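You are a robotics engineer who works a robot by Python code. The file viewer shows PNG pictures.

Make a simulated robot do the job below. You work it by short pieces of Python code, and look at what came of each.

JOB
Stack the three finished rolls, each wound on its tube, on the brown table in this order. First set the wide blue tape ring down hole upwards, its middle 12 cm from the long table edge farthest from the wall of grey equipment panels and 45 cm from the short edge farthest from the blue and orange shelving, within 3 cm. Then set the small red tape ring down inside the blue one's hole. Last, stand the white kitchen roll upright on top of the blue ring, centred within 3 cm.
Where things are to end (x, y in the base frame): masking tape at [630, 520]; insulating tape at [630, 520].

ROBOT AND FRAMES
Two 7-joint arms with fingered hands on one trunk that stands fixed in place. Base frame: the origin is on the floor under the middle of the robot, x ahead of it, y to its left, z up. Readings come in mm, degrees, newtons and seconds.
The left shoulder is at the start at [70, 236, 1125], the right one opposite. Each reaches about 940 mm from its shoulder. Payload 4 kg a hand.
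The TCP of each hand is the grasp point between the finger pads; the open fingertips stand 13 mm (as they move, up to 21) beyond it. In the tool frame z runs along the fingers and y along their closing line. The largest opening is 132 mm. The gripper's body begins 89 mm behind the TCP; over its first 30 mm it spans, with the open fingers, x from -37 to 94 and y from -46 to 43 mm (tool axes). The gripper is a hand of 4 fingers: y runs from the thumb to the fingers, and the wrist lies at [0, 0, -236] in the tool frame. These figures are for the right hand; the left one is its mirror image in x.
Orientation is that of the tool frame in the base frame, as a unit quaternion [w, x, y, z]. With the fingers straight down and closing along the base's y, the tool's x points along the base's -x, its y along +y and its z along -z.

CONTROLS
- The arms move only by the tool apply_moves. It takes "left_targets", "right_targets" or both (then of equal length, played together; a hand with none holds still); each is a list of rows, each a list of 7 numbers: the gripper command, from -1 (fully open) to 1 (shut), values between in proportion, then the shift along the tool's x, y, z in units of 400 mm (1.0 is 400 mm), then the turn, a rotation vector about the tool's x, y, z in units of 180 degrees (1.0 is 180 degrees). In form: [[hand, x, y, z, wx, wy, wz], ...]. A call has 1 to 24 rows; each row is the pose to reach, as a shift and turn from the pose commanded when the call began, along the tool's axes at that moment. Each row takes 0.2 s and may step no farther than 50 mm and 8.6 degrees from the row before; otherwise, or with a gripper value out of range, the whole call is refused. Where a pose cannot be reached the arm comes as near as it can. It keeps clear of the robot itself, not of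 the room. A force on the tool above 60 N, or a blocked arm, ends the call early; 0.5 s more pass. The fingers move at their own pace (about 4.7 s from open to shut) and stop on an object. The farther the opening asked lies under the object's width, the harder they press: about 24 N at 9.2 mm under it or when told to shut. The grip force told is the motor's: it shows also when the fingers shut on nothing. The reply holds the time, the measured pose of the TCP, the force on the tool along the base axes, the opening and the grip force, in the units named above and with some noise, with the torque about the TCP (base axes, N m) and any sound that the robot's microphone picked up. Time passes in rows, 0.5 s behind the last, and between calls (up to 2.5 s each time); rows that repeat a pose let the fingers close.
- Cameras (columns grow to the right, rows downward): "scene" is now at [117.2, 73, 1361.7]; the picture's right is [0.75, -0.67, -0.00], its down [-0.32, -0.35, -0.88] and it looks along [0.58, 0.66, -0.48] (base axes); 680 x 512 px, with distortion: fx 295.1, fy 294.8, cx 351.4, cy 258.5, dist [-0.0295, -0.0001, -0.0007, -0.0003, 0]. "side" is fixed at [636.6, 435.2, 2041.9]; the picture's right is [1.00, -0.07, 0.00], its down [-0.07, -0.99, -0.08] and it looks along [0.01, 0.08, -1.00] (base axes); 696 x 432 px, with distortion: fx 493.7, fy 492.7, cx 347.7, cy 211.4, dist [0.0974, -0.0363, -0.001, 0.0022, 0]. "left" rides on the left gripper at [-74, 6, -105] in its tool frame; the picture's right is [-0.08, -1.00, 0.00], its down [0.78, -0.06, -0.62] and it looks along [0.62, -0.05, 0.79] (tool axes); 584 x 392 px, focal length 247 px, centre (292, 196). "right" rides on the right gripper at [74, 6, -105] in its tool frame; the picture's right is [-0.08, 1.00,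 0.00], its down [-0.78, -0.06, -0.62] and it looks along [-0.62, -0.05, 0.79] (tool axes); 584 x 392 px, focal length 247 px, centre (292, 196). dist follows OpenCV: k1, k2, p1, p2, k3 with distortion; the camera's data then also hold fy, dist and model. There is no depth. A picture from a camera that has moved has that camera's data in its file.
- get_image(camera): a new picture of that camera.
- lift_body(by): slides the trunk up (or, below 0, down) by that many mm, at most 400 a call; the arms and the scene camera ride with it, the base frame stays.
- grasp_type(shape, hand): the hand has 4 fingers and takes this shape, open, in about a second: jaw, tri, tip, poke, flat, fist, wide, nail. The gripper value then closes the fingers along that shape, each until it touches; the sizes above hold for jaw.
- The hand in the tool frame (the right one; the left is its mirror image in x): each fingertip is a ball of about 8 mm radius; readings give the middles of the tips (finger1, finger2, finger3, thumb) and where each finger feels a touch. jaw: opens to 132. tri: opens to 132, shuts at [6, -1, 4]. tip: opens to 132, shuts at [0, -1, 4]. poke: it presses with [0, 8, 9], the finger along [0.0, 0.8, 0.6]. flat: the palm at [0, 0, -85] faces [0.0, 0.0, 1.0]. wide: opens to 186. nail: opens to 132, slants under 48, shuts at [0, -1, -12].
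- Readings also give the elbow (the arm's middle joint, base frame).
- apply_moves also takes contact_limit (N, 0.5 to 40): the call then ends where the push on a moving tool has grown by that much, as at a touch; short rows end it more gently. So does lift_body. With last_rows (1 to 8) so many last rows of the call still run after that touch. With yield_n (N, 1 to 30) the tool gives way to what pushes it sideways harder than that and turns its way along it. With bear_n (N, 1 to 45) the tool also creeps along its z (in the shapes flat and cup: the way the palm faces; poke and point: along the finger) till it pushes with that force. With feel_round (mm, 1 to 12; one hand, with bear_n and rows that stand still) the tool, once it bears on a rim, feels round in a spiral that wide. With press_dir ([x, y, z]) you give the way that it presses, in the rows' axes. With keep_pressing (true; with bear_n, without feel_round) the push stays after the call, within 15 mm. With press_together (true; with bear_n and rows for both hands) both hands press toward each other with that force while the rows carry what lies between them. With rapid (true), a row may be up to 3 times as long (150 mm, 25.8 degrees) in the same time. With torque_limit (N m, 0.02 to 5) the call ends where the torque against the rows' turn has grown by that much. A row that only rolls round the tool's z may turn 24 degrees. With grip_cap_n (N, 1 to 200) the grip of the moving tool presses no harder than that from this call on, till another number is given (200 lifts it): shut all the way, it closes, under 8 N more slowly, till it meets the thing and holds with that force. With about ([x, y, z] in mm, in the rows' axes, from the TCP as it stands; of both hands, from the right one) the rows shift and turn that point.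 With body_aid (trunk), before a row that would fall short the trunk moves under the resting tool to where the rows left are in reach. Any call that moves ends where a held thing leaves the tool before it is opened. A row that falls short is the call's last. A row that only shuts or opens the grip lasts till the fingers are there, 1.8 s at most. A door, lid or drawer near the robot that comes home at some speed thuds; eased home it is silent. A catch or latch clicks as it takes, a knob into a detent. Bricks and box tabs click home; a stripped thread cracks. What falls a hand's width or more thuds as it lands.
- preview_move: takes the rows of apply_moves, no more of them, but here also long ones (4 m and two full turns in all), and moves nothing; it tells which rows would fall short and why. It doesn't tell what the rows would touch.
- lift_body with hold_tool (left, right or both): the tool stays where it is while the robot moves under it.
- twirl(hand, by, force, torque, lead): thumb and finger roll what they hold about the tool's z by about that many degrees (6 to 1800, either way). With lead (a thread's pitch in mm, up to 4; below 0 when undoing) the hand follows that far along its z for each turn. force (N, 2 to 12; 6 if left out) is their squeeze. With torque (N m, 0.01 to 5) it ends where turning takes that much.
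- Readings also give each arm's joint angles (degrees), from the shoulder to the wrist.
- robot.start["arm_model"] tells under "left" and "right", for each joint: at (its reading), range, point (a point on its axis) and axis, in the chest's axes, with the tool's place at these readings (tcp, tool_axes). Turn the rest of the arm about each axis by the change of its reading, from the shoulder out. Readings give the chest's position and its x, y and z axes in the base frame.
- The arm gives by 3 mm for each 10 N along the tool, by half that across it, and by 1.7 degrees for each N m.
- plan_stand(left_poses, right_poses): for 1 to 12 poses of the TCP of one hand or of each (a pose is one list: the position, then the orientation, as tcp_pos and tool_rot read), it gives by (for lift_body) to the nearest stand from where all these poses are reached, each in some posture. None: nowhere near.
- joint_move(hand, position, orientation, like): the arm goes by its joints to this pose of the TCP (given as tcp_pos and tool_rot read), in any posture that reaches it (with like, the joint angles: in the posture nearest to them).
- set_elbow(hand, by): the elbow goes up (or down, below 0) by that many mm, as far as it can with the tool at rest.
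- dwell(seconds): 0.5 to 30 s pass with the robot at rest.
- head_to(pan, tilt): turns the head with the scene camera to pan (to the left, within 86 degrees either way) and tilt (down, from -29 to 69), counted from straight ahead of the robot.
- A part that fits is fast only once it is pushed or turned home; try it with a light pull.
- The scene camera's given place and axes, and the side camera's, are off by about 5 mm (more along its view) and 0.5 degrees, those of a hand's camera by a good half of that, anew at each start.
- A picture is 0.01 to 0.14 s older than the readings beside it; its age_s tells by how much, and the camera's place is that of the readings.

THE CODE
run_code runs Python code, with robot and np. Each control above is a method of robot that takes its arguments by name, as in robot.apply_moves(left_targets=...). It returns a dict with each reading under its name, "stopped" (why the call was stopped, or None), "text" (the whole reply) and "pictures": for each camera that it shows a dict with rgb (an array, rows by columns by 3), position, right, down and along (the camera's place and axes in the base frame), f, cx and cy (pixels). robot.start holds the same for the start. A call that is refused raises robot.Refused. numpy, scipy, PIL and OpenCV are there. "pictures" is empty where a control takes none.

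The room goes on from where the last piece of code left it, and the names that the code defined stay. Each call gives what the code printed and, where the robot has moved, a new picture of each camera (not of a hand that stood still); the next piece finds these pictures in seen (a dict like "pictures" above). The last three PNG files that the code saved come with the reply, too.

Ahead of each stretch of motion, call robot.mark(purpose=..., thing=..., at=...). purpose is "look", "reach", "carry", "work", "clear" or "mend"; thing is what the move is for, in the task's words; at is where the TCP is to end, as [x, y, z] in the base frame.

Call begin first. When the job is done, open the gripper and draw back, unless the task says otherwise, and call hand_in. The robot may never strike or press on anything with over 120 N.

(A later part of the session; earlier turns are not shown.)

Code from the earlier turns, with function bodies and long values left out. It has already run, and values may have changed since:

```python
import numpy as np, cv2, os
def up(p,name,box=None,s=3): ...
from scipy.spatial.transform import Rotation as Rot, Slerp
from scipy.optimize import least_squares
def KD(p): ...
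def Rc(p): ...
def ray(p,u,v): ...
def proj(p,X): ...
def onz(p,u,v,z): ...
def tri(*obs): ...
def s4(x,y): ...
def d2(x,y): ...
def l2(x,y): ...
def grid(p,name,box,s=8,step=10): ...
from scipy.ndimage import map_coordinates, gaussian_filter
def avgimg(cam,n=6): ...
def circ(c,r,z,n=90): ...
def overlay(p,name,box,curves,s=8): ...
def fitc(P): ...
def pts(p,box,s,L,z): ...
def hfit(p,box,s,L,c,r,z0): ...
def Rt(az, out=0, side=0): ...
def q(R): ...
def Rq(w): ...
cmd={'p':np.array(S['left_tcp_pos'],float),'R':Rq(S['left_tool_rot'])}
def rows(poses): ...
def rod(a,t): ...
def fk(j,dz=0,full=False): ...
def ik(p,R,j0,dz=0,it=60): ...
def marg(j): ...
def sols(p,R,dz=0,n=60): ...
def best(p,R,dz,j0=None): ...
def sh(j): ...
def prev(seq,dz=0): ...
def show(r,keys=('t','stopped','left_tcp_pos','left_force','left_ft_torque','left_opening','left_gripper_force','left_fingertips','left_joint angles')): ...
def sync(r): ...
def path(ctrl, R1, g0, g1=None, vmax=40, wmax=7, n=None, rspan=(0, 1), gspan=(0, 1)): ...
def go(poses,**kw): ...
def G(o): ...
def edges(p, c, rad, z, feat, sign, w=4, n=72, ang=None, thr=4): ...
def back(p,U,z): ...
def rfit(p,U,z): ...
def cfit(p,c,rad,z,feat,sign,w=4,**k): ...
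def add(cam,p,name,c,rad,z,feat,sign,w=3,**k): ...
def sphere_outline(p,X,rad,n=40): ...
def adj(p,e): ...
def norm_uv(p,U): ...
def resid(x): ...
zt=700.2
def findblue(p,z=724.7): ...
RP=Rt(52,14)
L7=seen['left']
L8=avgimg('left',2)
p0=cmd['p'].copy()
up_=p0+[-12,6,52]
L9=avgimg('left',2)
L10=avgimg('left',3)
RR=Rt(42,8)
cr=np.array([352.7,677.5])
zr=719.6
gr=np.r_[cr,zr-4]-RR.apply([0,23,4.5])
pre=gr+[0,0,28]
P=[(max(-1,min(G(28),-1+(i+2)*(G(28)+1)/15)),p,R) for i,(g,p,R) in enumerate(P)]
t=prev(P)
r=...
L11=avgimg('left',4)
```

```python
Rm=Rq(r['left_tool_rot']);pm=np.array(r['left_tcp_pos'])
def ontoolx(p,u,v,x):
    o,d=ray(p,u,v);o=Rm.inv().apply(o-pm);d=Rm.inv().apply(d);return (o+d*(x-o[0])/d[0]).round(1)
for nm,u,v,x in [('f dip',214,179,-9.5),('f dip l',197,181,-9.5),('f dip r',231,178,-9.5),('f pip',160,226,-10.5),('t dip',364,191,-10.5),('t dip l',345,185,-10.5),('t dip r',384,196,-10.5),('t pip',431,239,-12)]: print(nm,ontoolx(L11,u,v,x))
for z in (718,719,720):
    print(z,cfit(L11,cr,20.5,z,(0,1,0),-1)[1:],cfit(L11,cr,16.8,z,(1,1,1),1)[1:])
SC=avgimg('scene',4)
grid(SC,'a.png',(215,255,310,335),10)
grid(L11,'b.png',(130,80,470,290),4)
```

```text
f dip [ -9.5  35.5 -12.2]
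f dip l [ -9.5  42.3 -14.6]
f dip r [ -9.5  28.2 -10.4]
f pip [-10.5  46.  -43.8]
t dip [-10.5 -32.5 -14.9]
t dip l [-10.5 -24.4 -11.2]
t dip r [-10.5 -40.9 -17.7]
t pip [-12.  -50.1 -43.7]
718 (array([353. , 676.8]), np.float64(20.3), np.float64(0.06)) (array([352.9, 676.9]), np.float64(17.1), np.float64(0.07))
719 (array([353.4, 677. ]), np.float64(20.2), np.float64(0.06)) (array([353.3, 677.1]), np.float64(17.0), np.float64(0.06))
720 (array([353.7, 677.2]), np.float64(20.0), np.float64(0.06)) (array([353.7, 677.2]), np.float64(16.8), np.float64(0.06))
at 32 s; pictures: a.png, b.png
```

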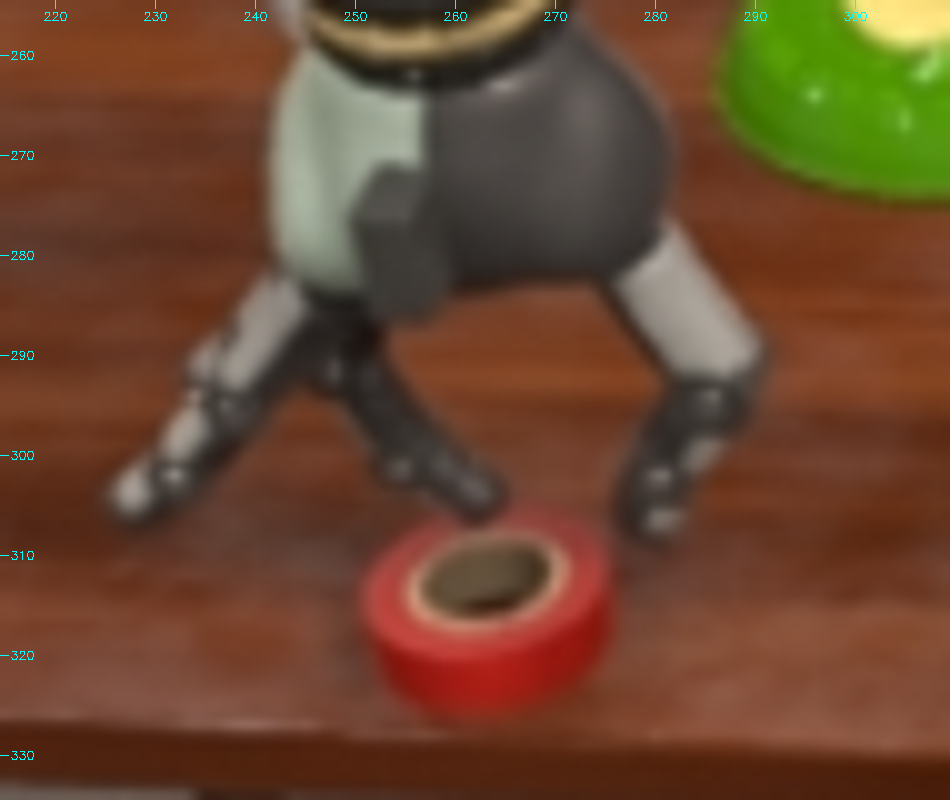

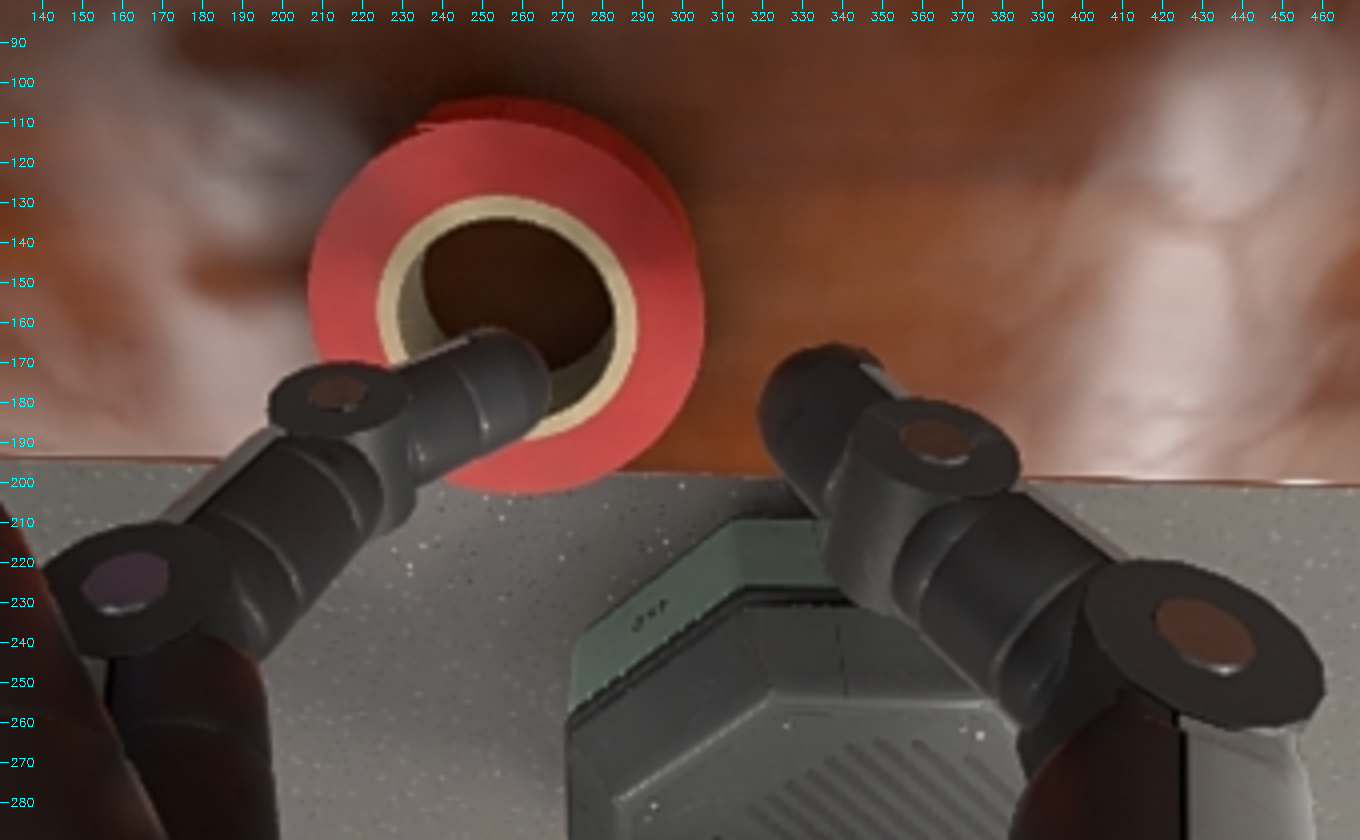

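```python
cr=np.array([353.4,677.1]); zr=719.4
cmd['p']=(cmd['p']+2*pm)/3
gr=np.r_[cr,zr-4.5]-RR.apply([0,23.7,5]); print(gr)
r=go(path([gr+[0,0,12],gr],RR,G(28),n=5),contact_limit=3)
L12=avgimg('left',3)
Rm=Rq(r['left_tool_rot']);pm=np.array(r['left_tcp_pos'])
U,c,rad,s=cfit(L12,cr,20.2,zr,(0,1,0),-1,w=5); rel=Rm.inv().apply(np.r_[c,zr-4.5]-pm); print(c,rad,s,len(U),rel)
if not r['stopped'] and len(U)>35 and abs(rad-20.2)<.7 and abs(rel[0])<2.5 and abs(rel[1]-23.7)<3 and abs(rel[2]-5)<1.3:
    r=go([(1,cmd['p'],RR)],grip_cap_n=12)
```

```text
[368.74126652 659.02184273 719.85134034]
{'t': 34.0, 'stopped': None, 'left_tcp_pos': [368.5, 659.4, 719.5], 'left_force': [-1.0, -0.2, 0.3], 'left_ft_torque': [-0.03, 0.02, 0.0], 'left_opening': 28.4, 'left_gripper_force': 0.0, 'left_fingertips': [[-23.2, 99.2, -10.0], [0.5, 21.9, 5.3], [22.5, 104.0, -12.2], [0.1, -23.2, 2.9]], 'left_joint angles': [13.6, 114.6, -30.9, 99.0, -64.7, 14.9, -132.8]}
  > left joints allow a turn about the tool's z of: [60.0, -310.0]
  pose err [-0.2  0.4 -0.4] [0.19 0.08 0.34]
[352.9 676.5] 20.4 0.06 57 [ 0.67193428 23.13082503  4.63070597]
{'t': 35.7, 'stopped': None, 'left_tcp_pos': [368.5, 659.5, 720.0], 'left_force': [-0.4, -0.7, -0.7], 'left_ft_torque': [0.03, 0.03, -0.01], 'left_opening': 9.6, 'left_gripper_force': 11.6, 'left_fingertips': [[-22.7, 95.5, -4.2], [-0.2, 10.0, 5.4], [22.9, 94.4, -5.8], [0.0, -14.6, 2.8]], 'left_joint angles': [13.6, 114.6, -30.9, 99.0, -64.7, 14.8, -132.8]}
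  > left_mean force: [0.05, -0.18, 0.21]
  > left_touch: [-, [0.3, 5.0, 5.0], -, [1.2, -8.2, 3.8]]
  > left joints allow a turn about the tool's z of: [60.0, -310.0]
  pose err [-0.2  0.5  0.1] [0.41 0.16 0.35]
at 36 s; pictures: scene, left, side
```

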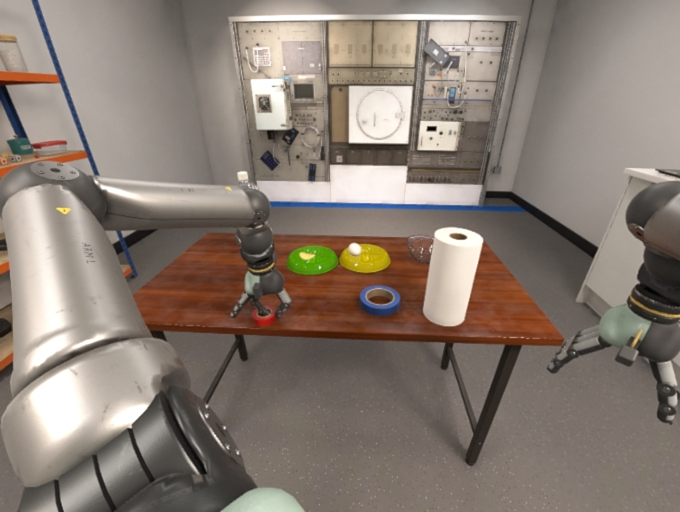

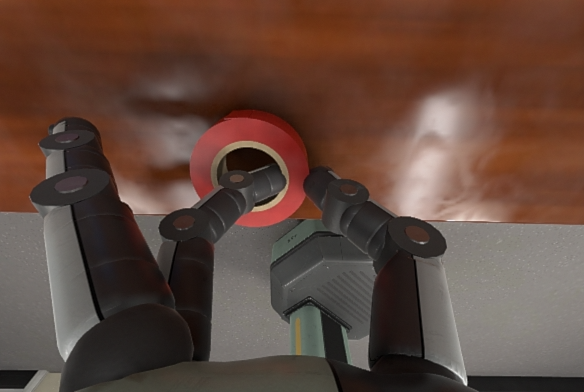

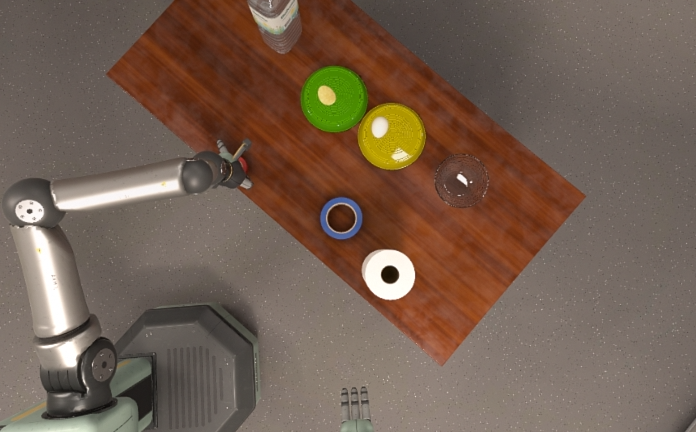

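```python
def toolcam(p,r):
    R=Rq(r['left_tool_rot']);t=np.array(r['left_tcp_pos']);o=dict(p)
    o['position']=np.array([-75.5,6.0,-105.5]); o['right'],o['down'],o['along']=np.array([[-.0785,-.9969,.001],[.7846,-.0625,-.6168],[.615,-.0476,.7871]]); return o
def edges3(p,C,Rr,rad,feat,sign,w=3,n=90,thr=4,ang=(0,356)):
    im=gaussian_filter(p['rgb'].astype(float)@np.array(feat,float),.6); out=[]
    for t in np.radians(np.linspace(ang[0],ang[1],n)):
        e=Rr.apply([np.cos(t),np.sin(t),0]);tg3=Rr.apply([-np.sin(t),np.cos(t),0]);X=C+rad*e
        a,b,d=proj(p,[X,X+.5*tg3,X+.5*e]);tg=(b-a)/np.linalg.norm(b-a);nn=np.array([tg[1],-tg[0]])
        if nn@(d-a)<0: nn=-nn
        s=np.arange(-w,w+.01,.1);U=a+s[:,None]*nn
        v=map_coordinates(im,[U[:,1],U[:,0]],order=3);dv=np.gradient(v)*10*sign;k=dv.argmax()
        if 1<k<len(s)-2 and dv[k]>thr: out.append(U[k])
    return np.array(out)
def ringpose(p,C,Rr,specs,ws=(4,2.5,2)):
    for w in ws:
        D=[(norm_uv(p,edges3(p,C,Rr,rad,f,sg,w,thr=th))@Rc(p),rad) for rad,f,sg,th in specs]
        def f(x):
            R=Rr*Rot.from_rotvec([x[3]/57.3,x[4]/57.3,0]);nrm=R.apply([0,0,1]);out=[]
            for d,rad in D:
                X=p['position']+d*(((x[:3]-p['position'])@nrm)/(d@nrm))[:,None]; out+=list(np.linalg.norm(X-x[:3],axis=1)-rad)
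            return np.array(out)
        so=least_squares(f,np.r_[C,0,0],loss='cauchy',f_scale=.15);C=so.x[:3];Rr=Rr*Rot.from_rotvec([so.x[3]/57.3,so.x[4]/57.3,0])
    return C,Rr,(abs(so.fun)<.25).sum(),np.median(abs(so.fun))
print(cfit(L11,[353.4,677],31,719,(1,0,1),-1,w=3)[1:])
SPEC=[(20.2,(0,1,0),-1,8),(17.0,(1,1,1),1,25)]
def c3(C,Rr,rad,h=0): return C+Rr.apply(circ([0,0],rad,h))
def redinhand(r,name='a.png',init=None):
    p=toolcam(avgimg('left',3),r)
    C,Rr=init if init else (np.array([0,22,.4]),RR.inv())
    C,Rr,n,m=ringpose(p,C,Rr,SPEC)
    print('red top centre in tool',C.round(1),'normal in tool',Rr.apply([0,0,1]).round(3),n,round(m,2),'world normal',Rq(r['left_tool_rot']).apply(Rr.apply([0,0,1])).round(3))
    overlay(p,name,(150,70,400,270),[c3(C,Rr,20.2),c3(C,Rr,17),c3(C,Rr,31),c3(C,Rr,31,-19)],4)
    return C,Rr,n
H0=redinhand(r)
pt=toolcam(seen['left'],r)
overlay(pt,'b.png',(0,90,380,260),[sphere_outline(pt,np.array(t,float),rad) for t,rad in zip(r['left_fingertips'],(8,8,8,9))],4)
```

```text
(array([353.3, 677. ]), np.float64(30.7), np.float64(0.08))
red top centre in tool [-2.1 22.4  0.8] normal in tool [-0.144  0.02  -0.989] 135 0.05 world normal [-0.007  0.011  1.   ]
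at 36 s; pictures: a.png, b.png
```

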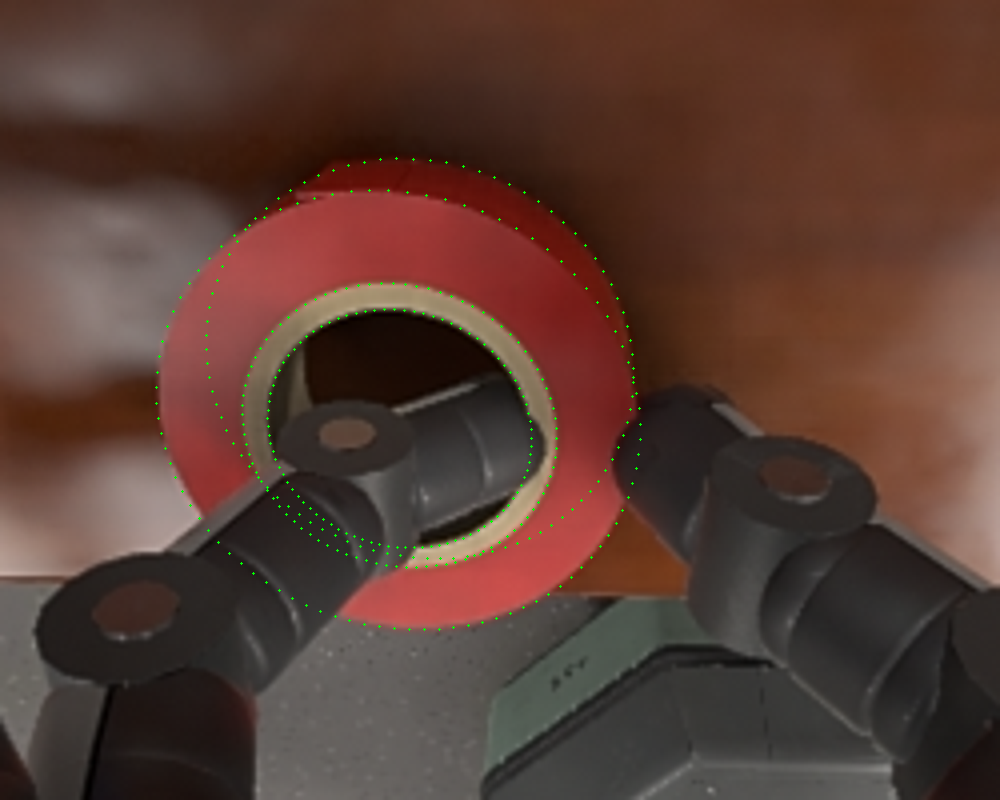

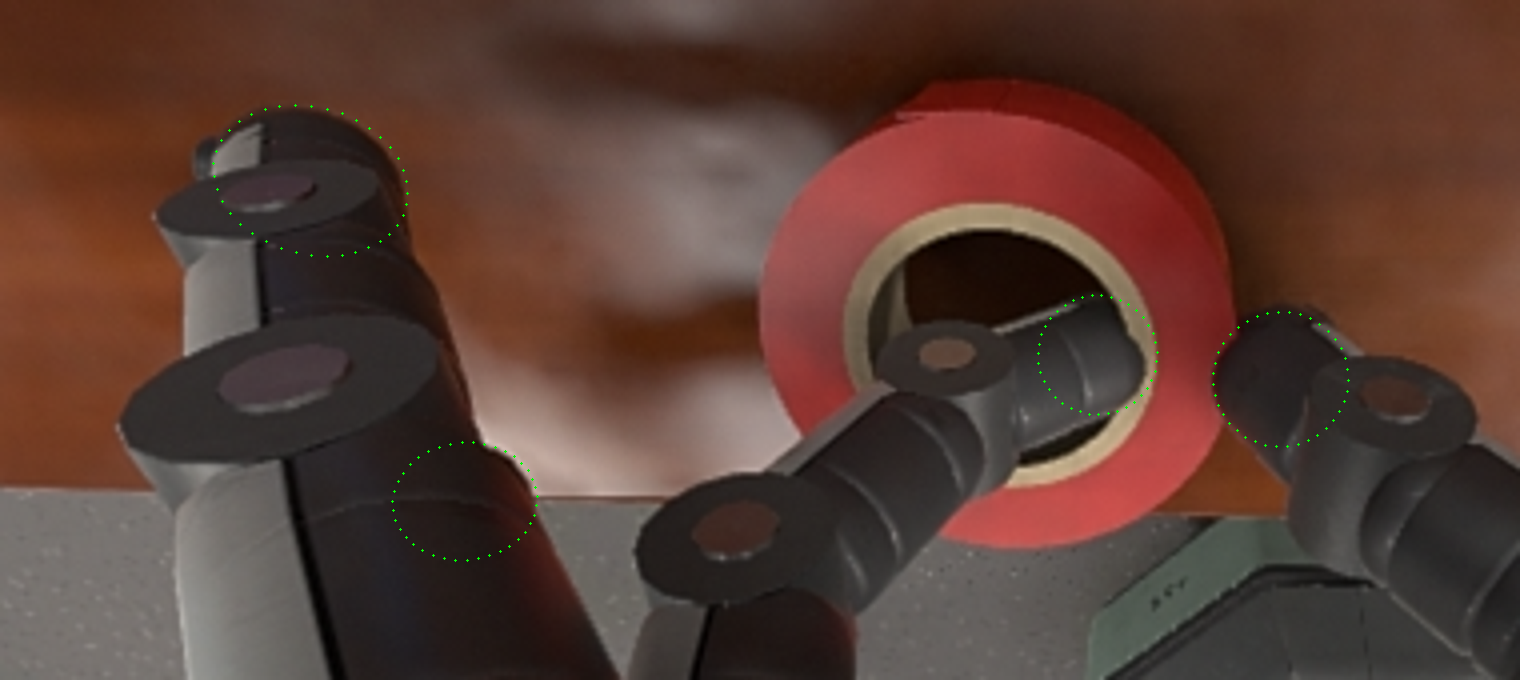

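```python
CB=np.array([630.2,518.3])
def placepose(C,Rr,R,cb,shift=1.0):
    X=R.apply(np.vstack([c3(C,Rr,30.9),c3(C,Rr,30.9,-19)]))
    (cx,cy),rad=cv2.minEnclosingCircle(X[:,:2].astype(np.float32))
    yh=R.apply([0,1,0])[:2];yh/=np.linalg.norm(yh)
    return np.r_[cb-[cx,cy]+shift*yh,zt-X[:,2].min()],rad
def clear(tp,R,tips,cb):
    out=[]
    for t,rad in zip(tips,(8,8,8,9)):
        X=tp+R.apply(t);rho=np.linalg.norm(X[:2]-cb);h=X[2]-zt
        d=np.hypot(max(37.9-rho,rho-56.3,0),max(h-24.2,0))-rad; out.append((round(d,1),round(h-rad,1)))
    return out
RQ=Rt(42,8,-14)
pp,rad=placepose(H0[0],RR.inv(),RQ,CB); print(pp,rad,clear(pp,RQ,r['left_fingertips'],CB))
robot.mark(purpose='carry',thing='small red tape ring',at=pp.round().tolist())
p0=cmd['p'].copy()
print(prev([(1,p0+[4,2,20],RR),(1,pp+[0,0,36],RQ),(1,pp,RQ)]))
r=go([(1,p0+[0,0,3],RR),(1,p0+[1,1,10],RR),(1,p0+[4,2,19],RR)])
H1=redinhand(r,init=H0[:2])
if not r['stopped'] and H1[2]>90 and np.linalg.norm(H1[0]-H0[0])<2:
    P=path([p0+[15,0,55],pp+[-40,20,60],pp+[0,0,55],pp+[0,0,36]],RQ,1,n=15,rspan=(.1,.95))
    r=go(P)
    H2=redinhand(r,'b.png',init=H1[:2])
```

```text
[640.79764834 503.20204985 732.03271618] 32.280494689941406 [(np.float64(14.3), np.float64(7.8)), (np.float64(19.9), np.float64(16.3)), (np.float64(13.9), np.float64(3.5)), (np.float64(0.7), np.float64(23.7))]
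every row is in reach
{'t': 36.8, 'stopped': None, 'left_tcp_pos': [371.5, 661.7, 739.3], 'left_force': [-0.1, 0.0, -0.2], 'left_ft_torque': [0.03, -0.01, 0.01], 'left_opening': 9.6, 'left_gripper_force': 12.0, 'left_fingertips': [[-22.5, 85.2, 1.6], [-0.2, 10.0, 5.4], [23.4, 85.3, 0.9], [0.0, -14.6, 2.8]], 'left_joint angles': [12.6, 115.8, -28.3, 98.0, -66.4, 16.7, -133.3]}
  > left_touch: [-, [0.6, 5.5, 4.6], -, [0.5, -7.8, 3.1]]
  > left joints allow a turn about the tool's z of: [60.0, -310.0]
  pose err [-1.2  0.7  0.4] [0.41 0.16 0.35]
red top centre in tool [-2.2 22.4  1.4] normal in tool [-0.141  0.047 -0.989] 133 0.05 world normal [-0.028  0.029  0.999]
{'t': 40.3, 'stopped': None, 'left_tcp_pos': [641.4, 505.4, 766.9], 'left_force': [0.0, -0.5, 0.1], 'left_ft_torque': [0.01, 0.0, -0.01], 'left_opening': 9.6, 'left_gripper_force': 12.2, 'left_fingertips': [[-23.5, 77.7, 4.3], [-0.2, 10.0, 5.4], [23.4, 77.9, 3.8], [0.0, -14.6, 2.8]], 'left_joint angles': [-45.6, 132.4, 24.1, 74.6, -49.2, 33.2, -109.3]}
  > left_touch: [-, [0.4, 5.2, 5.0], -, [1.0, -6.4, 3.3]]
  > left joints allow a turn about the tool's z of: [80.0, -300.0]
  pose err [ 0.6  2.2 -1.1] [0.17 0.35 0.15]
red top centre in tool [-2.3 22.5  1.5] normal in tool [-0.141  0.053 -0.989] 134 0.04 world normal [-0.19   0.216  0.958]
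at 40 s; pictures: scene, left, side, a.png, b.png
```

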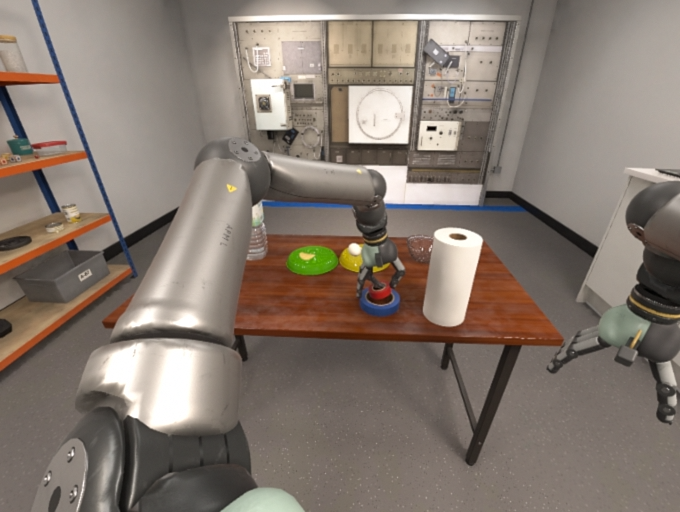

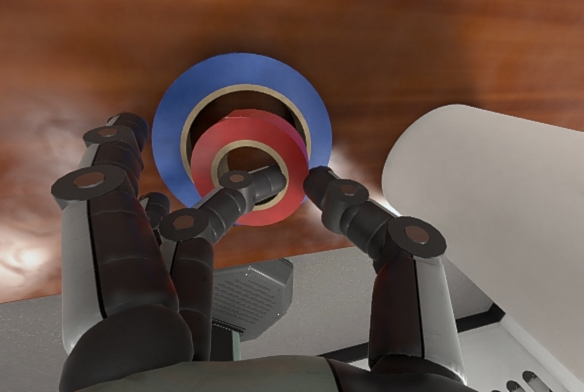

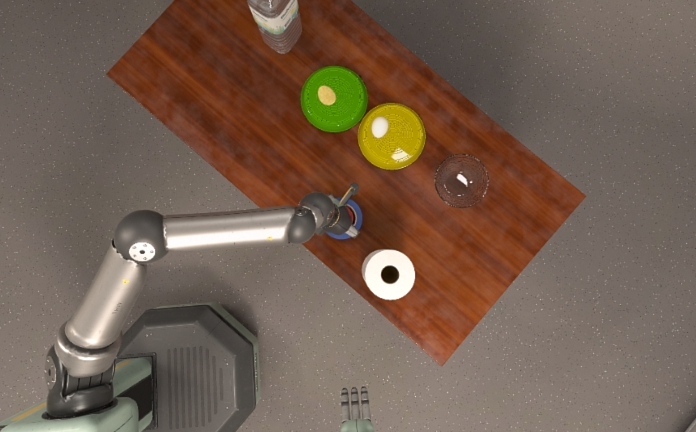

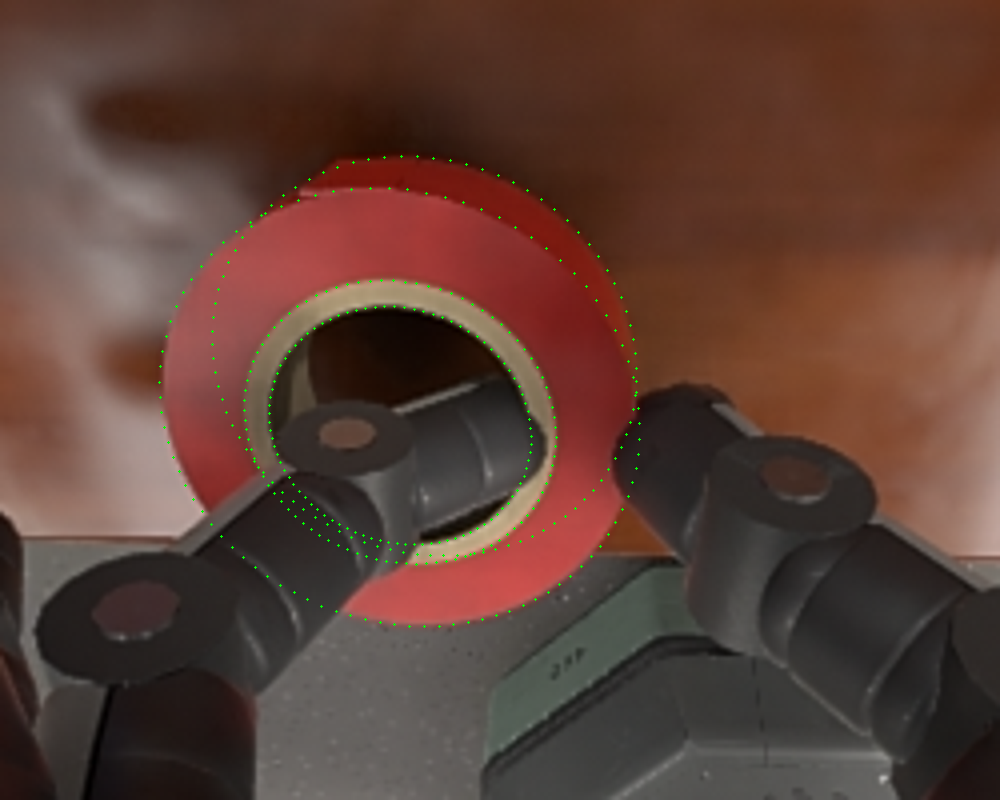

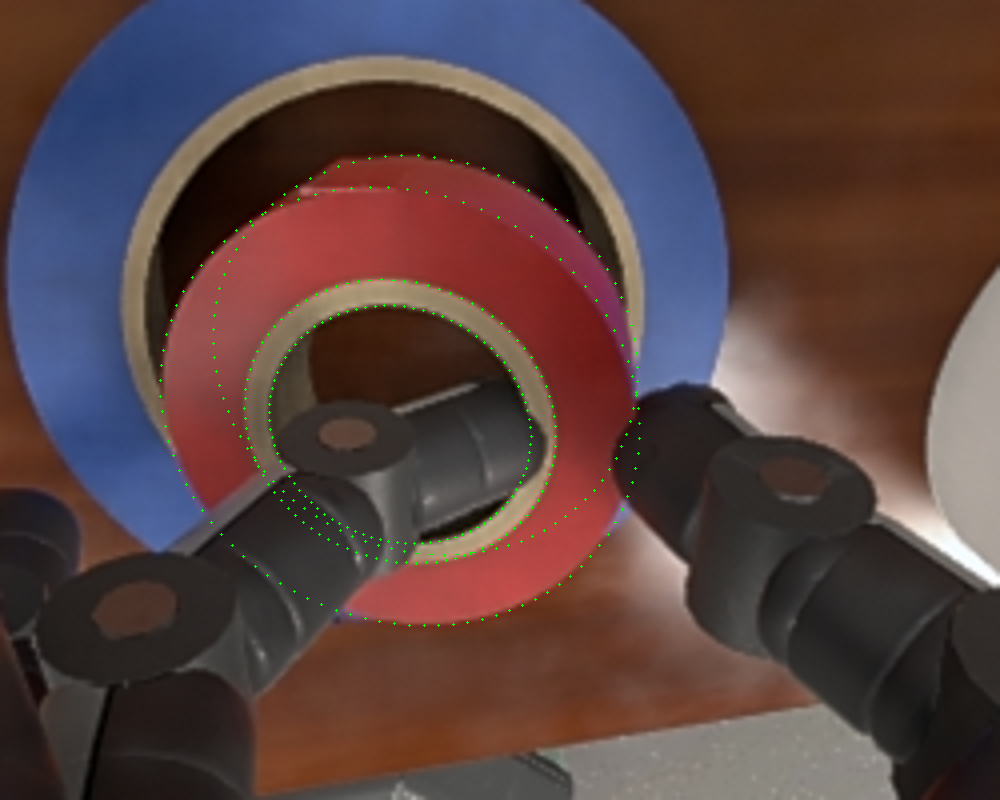

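```python
L13=avgimg('left',4)
Rm=Rq(r['left_tool_rot']);pm=np.array(r['left_tcp_pos'])
def worldcam(p,r):
    R=Rq(r['left_tool_rot']);t=np.array(r['left_tcp_pos']);o=toolcam(p,r)
    o['position']=t+R.apply(o['position'])
    for k in ('right','down','along'): o[k]=R.apply(o[k])
    return o
W=worldcam(L13,r); print(W['position'],L13['position'])
for z in (723,724,725): print(z,cfit(W,CB,56.3,z,(-1,0,1),-1,w=6)[1:],cfit(W,CB,41.2,z,(-1,0,1),1,w=6)[1:])
U,cbn,rad,s=cfit(W,CB,56.3,724.3,(-1,0,1),-1,w=6)
for th in (11,12,13,14):
  for shf in (2,3,4,5):
    R=Rt(42,8,-th);pp,rad=placepose(H2[0],H2[1],R,cbn,shf)
    X=pp+R.apply(np.vstack([c3(H2[0],H2[1],30.8),c3(H2[0],H2[1],30.8,-19)]))
    print(th,shf,pp.round(1),'red gap',round(37.9-np.linalg.norm(X[:,:2]-cbn,axis=1).max(),1),np.array(clear(pp,R,r['left_fingertips'],cbn)).tolist())
grid(avgimg('scene',4),'a.png',(335,245,425,325),10)
```

```text
[664.04535072 570.32808162 877.0727385 ] [662.6 568.8 876.1]
723 (array([630.5, 519.4]), np.float64(56.9), np.float64(0.08)) (array([630.5, 519.5]), np.float64(41.6), np.float64(0.04))
724 (array([630.7, 519.7]), np.float64(56.5), np.float64(0.06)) (array([630.7, 519.8]), np.float64(41.4), np.float64(0.04))
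725 (array([630.9, 520.1]), np.float64(56.2), np.float64(0.07)) (array([630.9, 520.1]), np.float64(41.1), np.float64(0.04))
11 2 [640.7 505.2 731.6] red gap 3.7 [[-2.0, 7.6], [21.0, 16.3], [-1.5, 1.6], [0.1, 22.5]]
11 3 [640.  506.  731.6] red gap 2.7 [[-1.0, 7.6], [22.0, 16.3], [-0.6, 1.6], [0.7, 22.5]]
11 4 [639.4 506.7 731.6] red gap 1.7 [[-0.1, 7.6], [23.0, 16.3], [0.4, 1.6], [1.4, 22.5]]
11 5 [638.7 507.4 731.6] red gap 0.7 [[0.9, 7.6], [24.0, 16.3], [1.3, 1.6], [2.1, 22.5]]
12 2 [640.5 505.4 732.4] red gap 3.7 [[-2.0, 7.1], [21.2, 16.9], [-1.6, 1.2], [1.1, 23.5]]
12 3 [639.9 506.1 732.4] red gap 2.7 [[-1.1, 7.1], [22.1, 16.9], [-0.7, 1.2], [1.7, 23.5]]
12 4 [639.2 506.9 732.4] red gap 1.7 [[-0.1, 7.1], [23.1, 16.9], [0.2, 1.2], [2.3, 23.5]]
12 5 [638.5 507.6 732.4] red gap 0.7 [[0.8, 7.1], [24.1, 16.9], [1.2, 1.2], [3.0, 23.5]]
13 2 [640.4 505.6 733.2] red gap 3.7 [[-2.0, 6.6], [21.3, 17.6], [-1.7, 0.7], [2.1, 24.6]]
13 3 [639.7 506.3 733.2] red gap 2.7 [[-1.1, 6.6], [22.3, 17.6], [-0.8, 0.7], [2.7, 24.6]]
13 4 [639.  507.1 733.2] red gap 1.7 [[-0.2, 6.6], [23.3, 17.6], [0.1, 0.7], [3.3, 24.6]]
13 5 [638.4 507.8 733.2] red gap 0.7 [[0.8, 6.6], [24.2, 17.6], [1.0, 0.7], [4.0, 24.6]]
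14 2 [640.2 505.8 734. ] red gap 3.7 [[-2.1, 6.1], [21.5, 18.2], [-1.9, 0.2], [3.2, 25.7]]
14 3 [639.5 506.5 734. ] red gap 2.7 [[-1.2, 6.1], [22.5, 18.2], [-1.0, 0.2], [3.7, 25.7]]
14 4 [638.8 507.3 734. ] red gap 1.7 [[-0.2, 6.1], [23.5, 18.2], [-0.1, 0.2], [4.3, 25.7]]
14 5 [638.2 508.  734. ] red gap 0.7 [[0.7, 6.1], [24.4, 18.2], [0.9, 0.2], [5.0, 25.7]]
at 40 s; pictures: a.png
```

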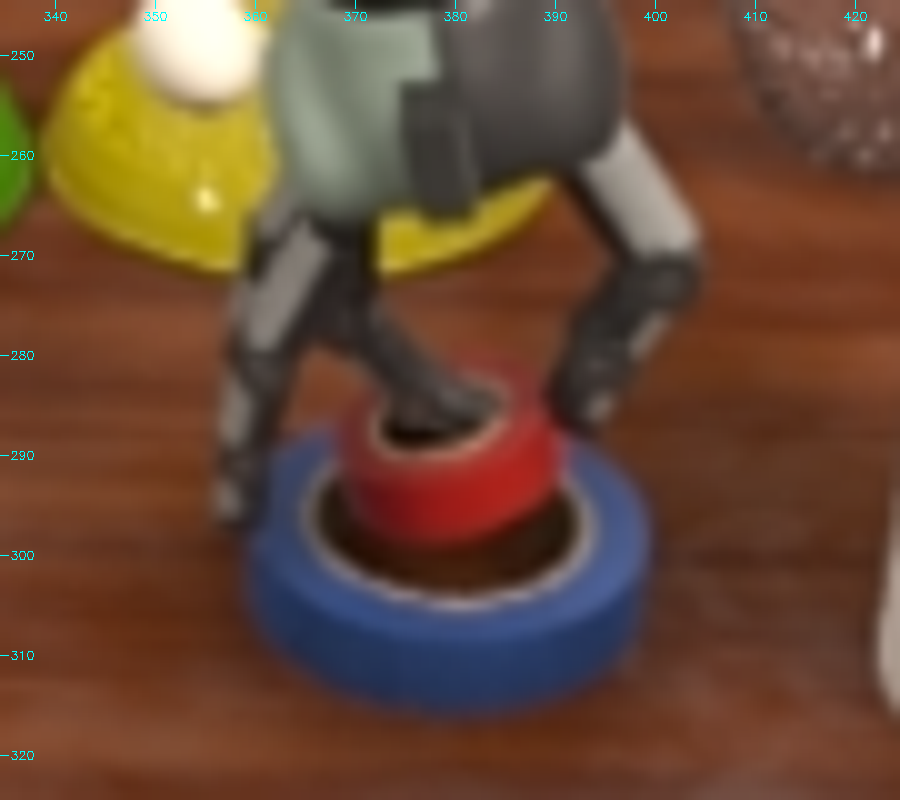

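```python
cmd['p']=pm.copy(); cmd['R']=Rm
RQ=Rt(42,8,-11.5);pp,rad=placepose(H2[0],H2[1],RQ,cbn,4.7)
r=go(path([pp+[0,0,28],pp+[0,0,21]],RQ,1,n=4),contact_limit=2.5,grip_cap_n=9)
def status(r,H):
    H=redinhand(r,'b.png',init=H[:2])
    W=worldcam(avgimg('left',3),r);Rm=Rq(r['left_tool_rot']);pm=np.array(r['left_tcp_pos'])
    U,c,rad,s=cfit(W,cbn,56.3,724.3,(-1,0,1),-1,w=6); print('blue',c,rad,s,len(U))
    X=pm+Rm.apply(np.vstack([c3(H[0],H[1],30.8),c3(H[0],H[1],30.8,-19)]))
    print('red gap',round(37.9-np.linalg.norm(X[:,:2]-c,axis=1).max(),1),'lowest',round(X[:,2].min()-zt,1),np.array(clear(pm,Rm,r['left_fingertips'],c)).tolist())
    return H,c
H3,cbn=status(r,H2)
```

```text
{'t': 41.5, 'stopped': None, 'left_tcp_pos': [637.9, 506.7, 753.9], 'left_force': [-0.1, -0.4, -0.6], 'left_ft_torque': [-0.01, -0.01, -0.02], 'left_opening': 8.8, 'left_gripper_force': 9.1, 'left_fingertips': [[-23.5, 77.7, 4.3], [-0.2, 10.6, 5.6], [23.4, 77.9, 3.8], [0.2, -14.9, 2.9]], 'left_joint angles': [-47.1, 133.3, 23.5, 74.7, -49.0, 32.2, -108.9]}
  > left_touch: [-, [-0.7, 4.9, 5.1], -, [0.8, -6.4, 3.2]]
  > left joints allow a turn about the tool's z of: [80.0, -290.0]
  pose err [-0.9 -0.6  0.9] [ 0.05 -0.29 -0.11]
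red top centre in tool [-2.3 22.5  1.6] normal in tool [-0.135  0.049 -0.99 ] 134 0.05 world normal [-0.173  0.18   0.968]
blue [629.  519.8] 56.6 0.11 54
red gap 2.0 lowest 21.9 [[7.1, 29.1], [30.3, 38.2], [2.4, 23.0], [21.5, 44.9]]
at 42 s; pictures: scene, left, side, b.png
```

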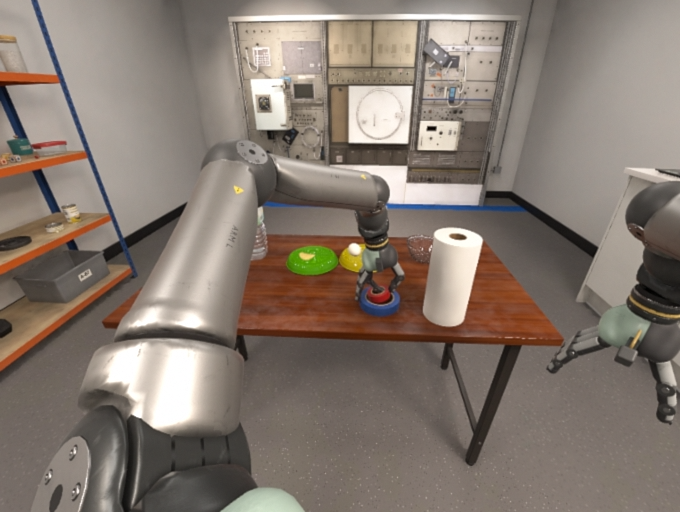

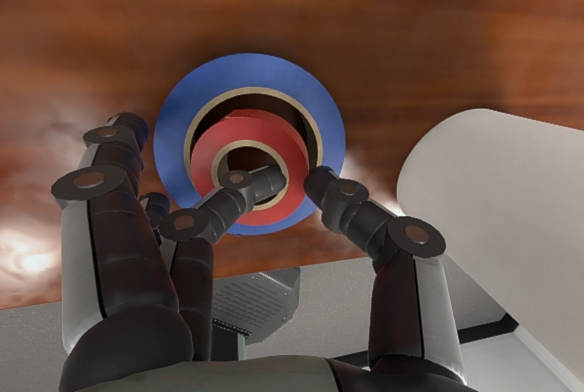

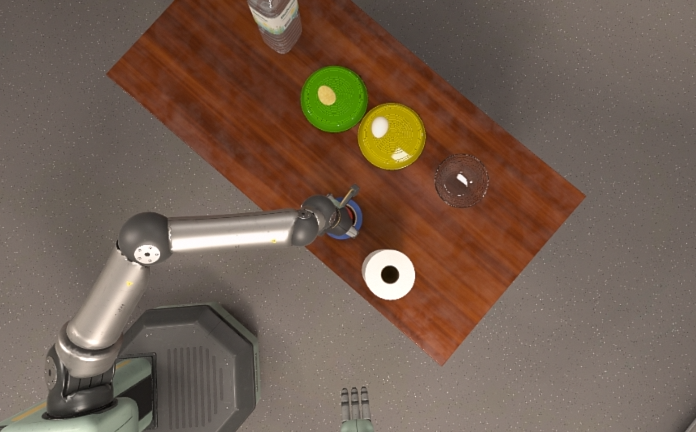

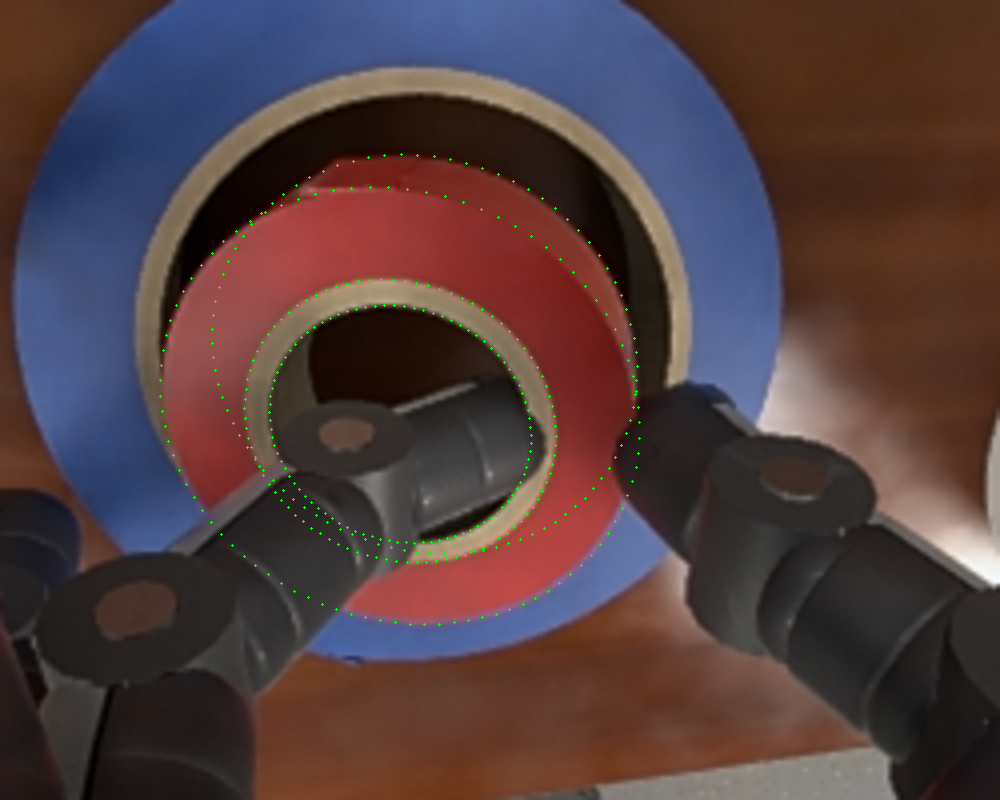

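```python
Rm=Rq(r['left_tool_rot']);pm=np.array(r['left_tcp_pos'])
cmd['p']=pm.copy(); cmd['R']=Rm; RQ=Rm
pp,rad=placepose(H3[0],H3[1],RQ,cbn,4.9); print(pp-pm)
P=[(1,np.r_[pp[:2],pp[2]+h],RQ) for h in (19,15,11,7,4,1.5,-.5)]
r=go(P,contact_limit=2.5)
H4,cbn=status(r,H3)
```

```text
[ -1.16220969   0.59707024 -21.84492024]
{'t': 43.2, 'stopped': None, 'left_tcp_pos': [635.9, 506.5, 732.1], 'left_force': [-0.8, -0.1, 0.2], 'left_ft_torque': [-0.03, -0.01, 0.01], 'left_opening': 8.7, 'left_gripper_force': 8.2, 'left_fingertips': [[-23.5, 77.7, 4.3], [0.9, 9.2, 4.0], [23.4, 77.9, 3.8], [0.2, -14.9, 2.9]], 'left_joint angles': [-49.0, 132.5, 23.5, 75.5, -46.9, 30.4, -108.2]}
  > left_touch: [-, [-0.2, 5.2, 5.3], -, [1.1, -8.6, 3.4]]
  > left joints allow a turn about the tool's z of: [80.0, -290.0]
  pose err [-0.8 -0.8  0.5] [-0.05  0.11  0.1 ]
red top centre in tool [-2.3 22.4  1. ] normal in tool [-0.129  0.02  -0.991] 134 0.05 world normal [-0.157  0.156  0.975]
blue [628.7 518.5] 56.7 0.1 54
red gap -0.2 lowest 1.4 [[1.4, 7.3], [23.6, 18.0], [1.9, 1.3], [2.9, 23.1]]
at 43 s; pictures: scene, left, side, b.png
```

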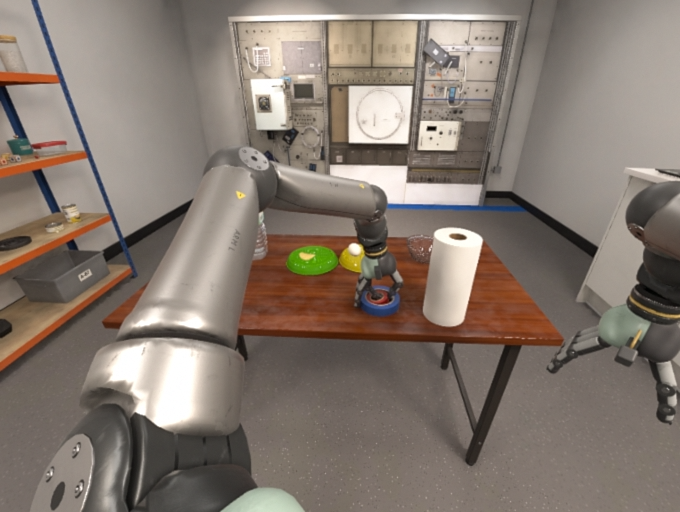

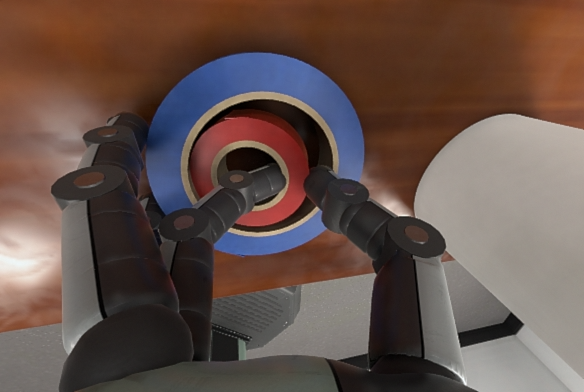

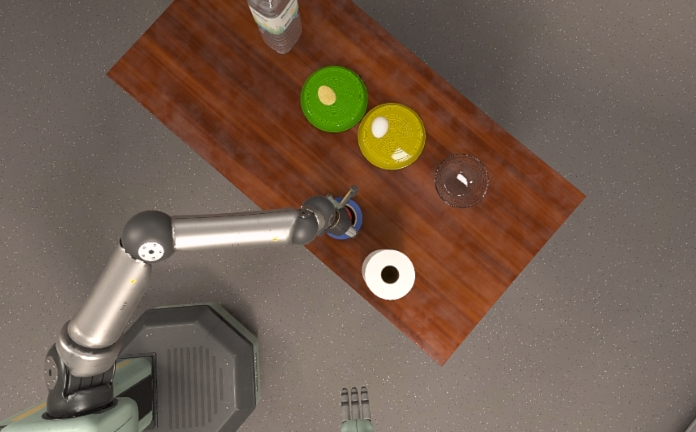

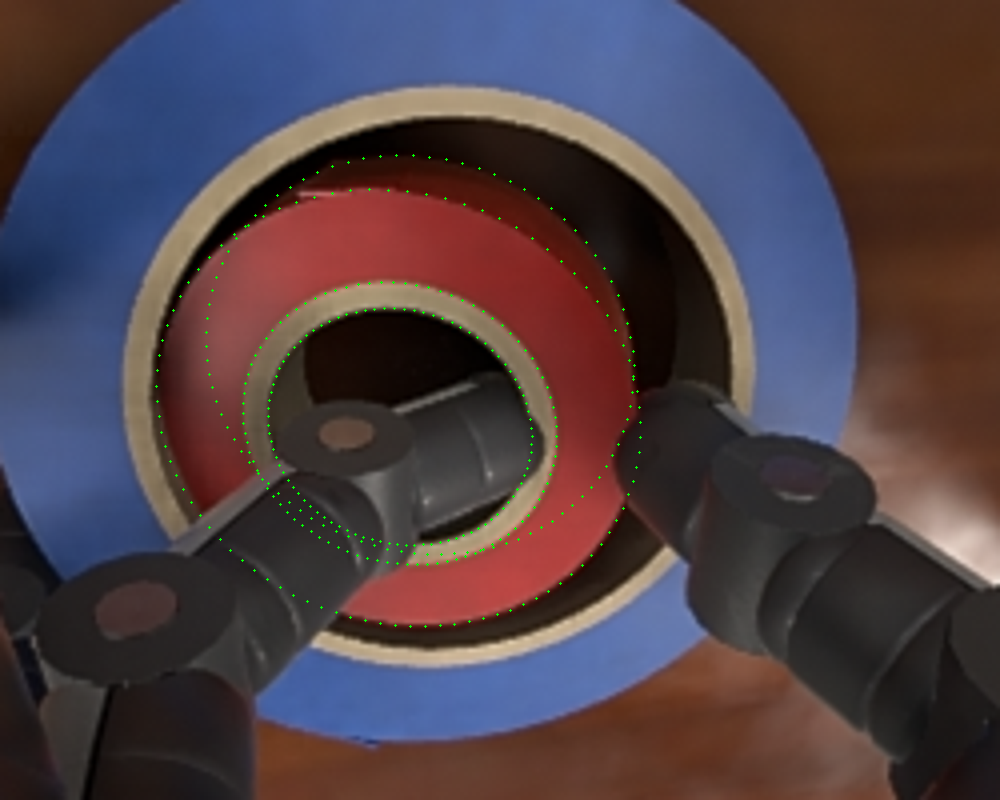

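```python
p0=cmd['p'].copy(); up_=p0+[-8,-2,50]
robot.mark(purpose='clear',thing='small red tape ring',at=up_.round().tolist())
r=go([(G(13),p0,RQ),(G(19),p0,RQ)])
Lr=avgimg('left',1); grid(Lr,'a.png',(130,40,400,270),4)
free=('left_touch' not in r) or all(t is None or isinstance(t,str) for t in r['left_touch'])
print(r.get('left_touch'),free)
if r['left_opening']>16 and free:
    r=go(path([p0+[0,0,30],p0+[0,0,42],up_],RQ,G(19),n=5))
```

```text
{'t': 44.5, 'stopped': None, 'left_tcp_pos': [636.2, 506.6, 731.7], 'left_force': [0.4, 0.0, 0.1], 'left_ft_torque': [0.0, 0.02, 0.02], 'left_opening': 19.5, 'left_gripper_force': 0.0, 'left_fingertips': [[-23.5, 77.7, 4.3], [0.3, 16.2, 4.2], [23.4, 77.9, 3.8], [-0.5, -20.1, 2.5]], 'left_joint angles': [-49.0, 132.5, 23.5, 75.4, -46.8, 30.5, -108.2]}
  > left_mean force: [-0.24, 0.07, 0.04]
  > left_touch: [-, -, -, [5.8, -25.8, 10.9]]
  > left joints allow a turn about the tool's z of: [80.0, -290.0]
  pose err [-0.5 -0.7  0.1] [0. 0. 0.]
[None, None, None, [5.8, -25.8, 10.9]] False
at 45 s; pictures: scene, left, side, a.png
```

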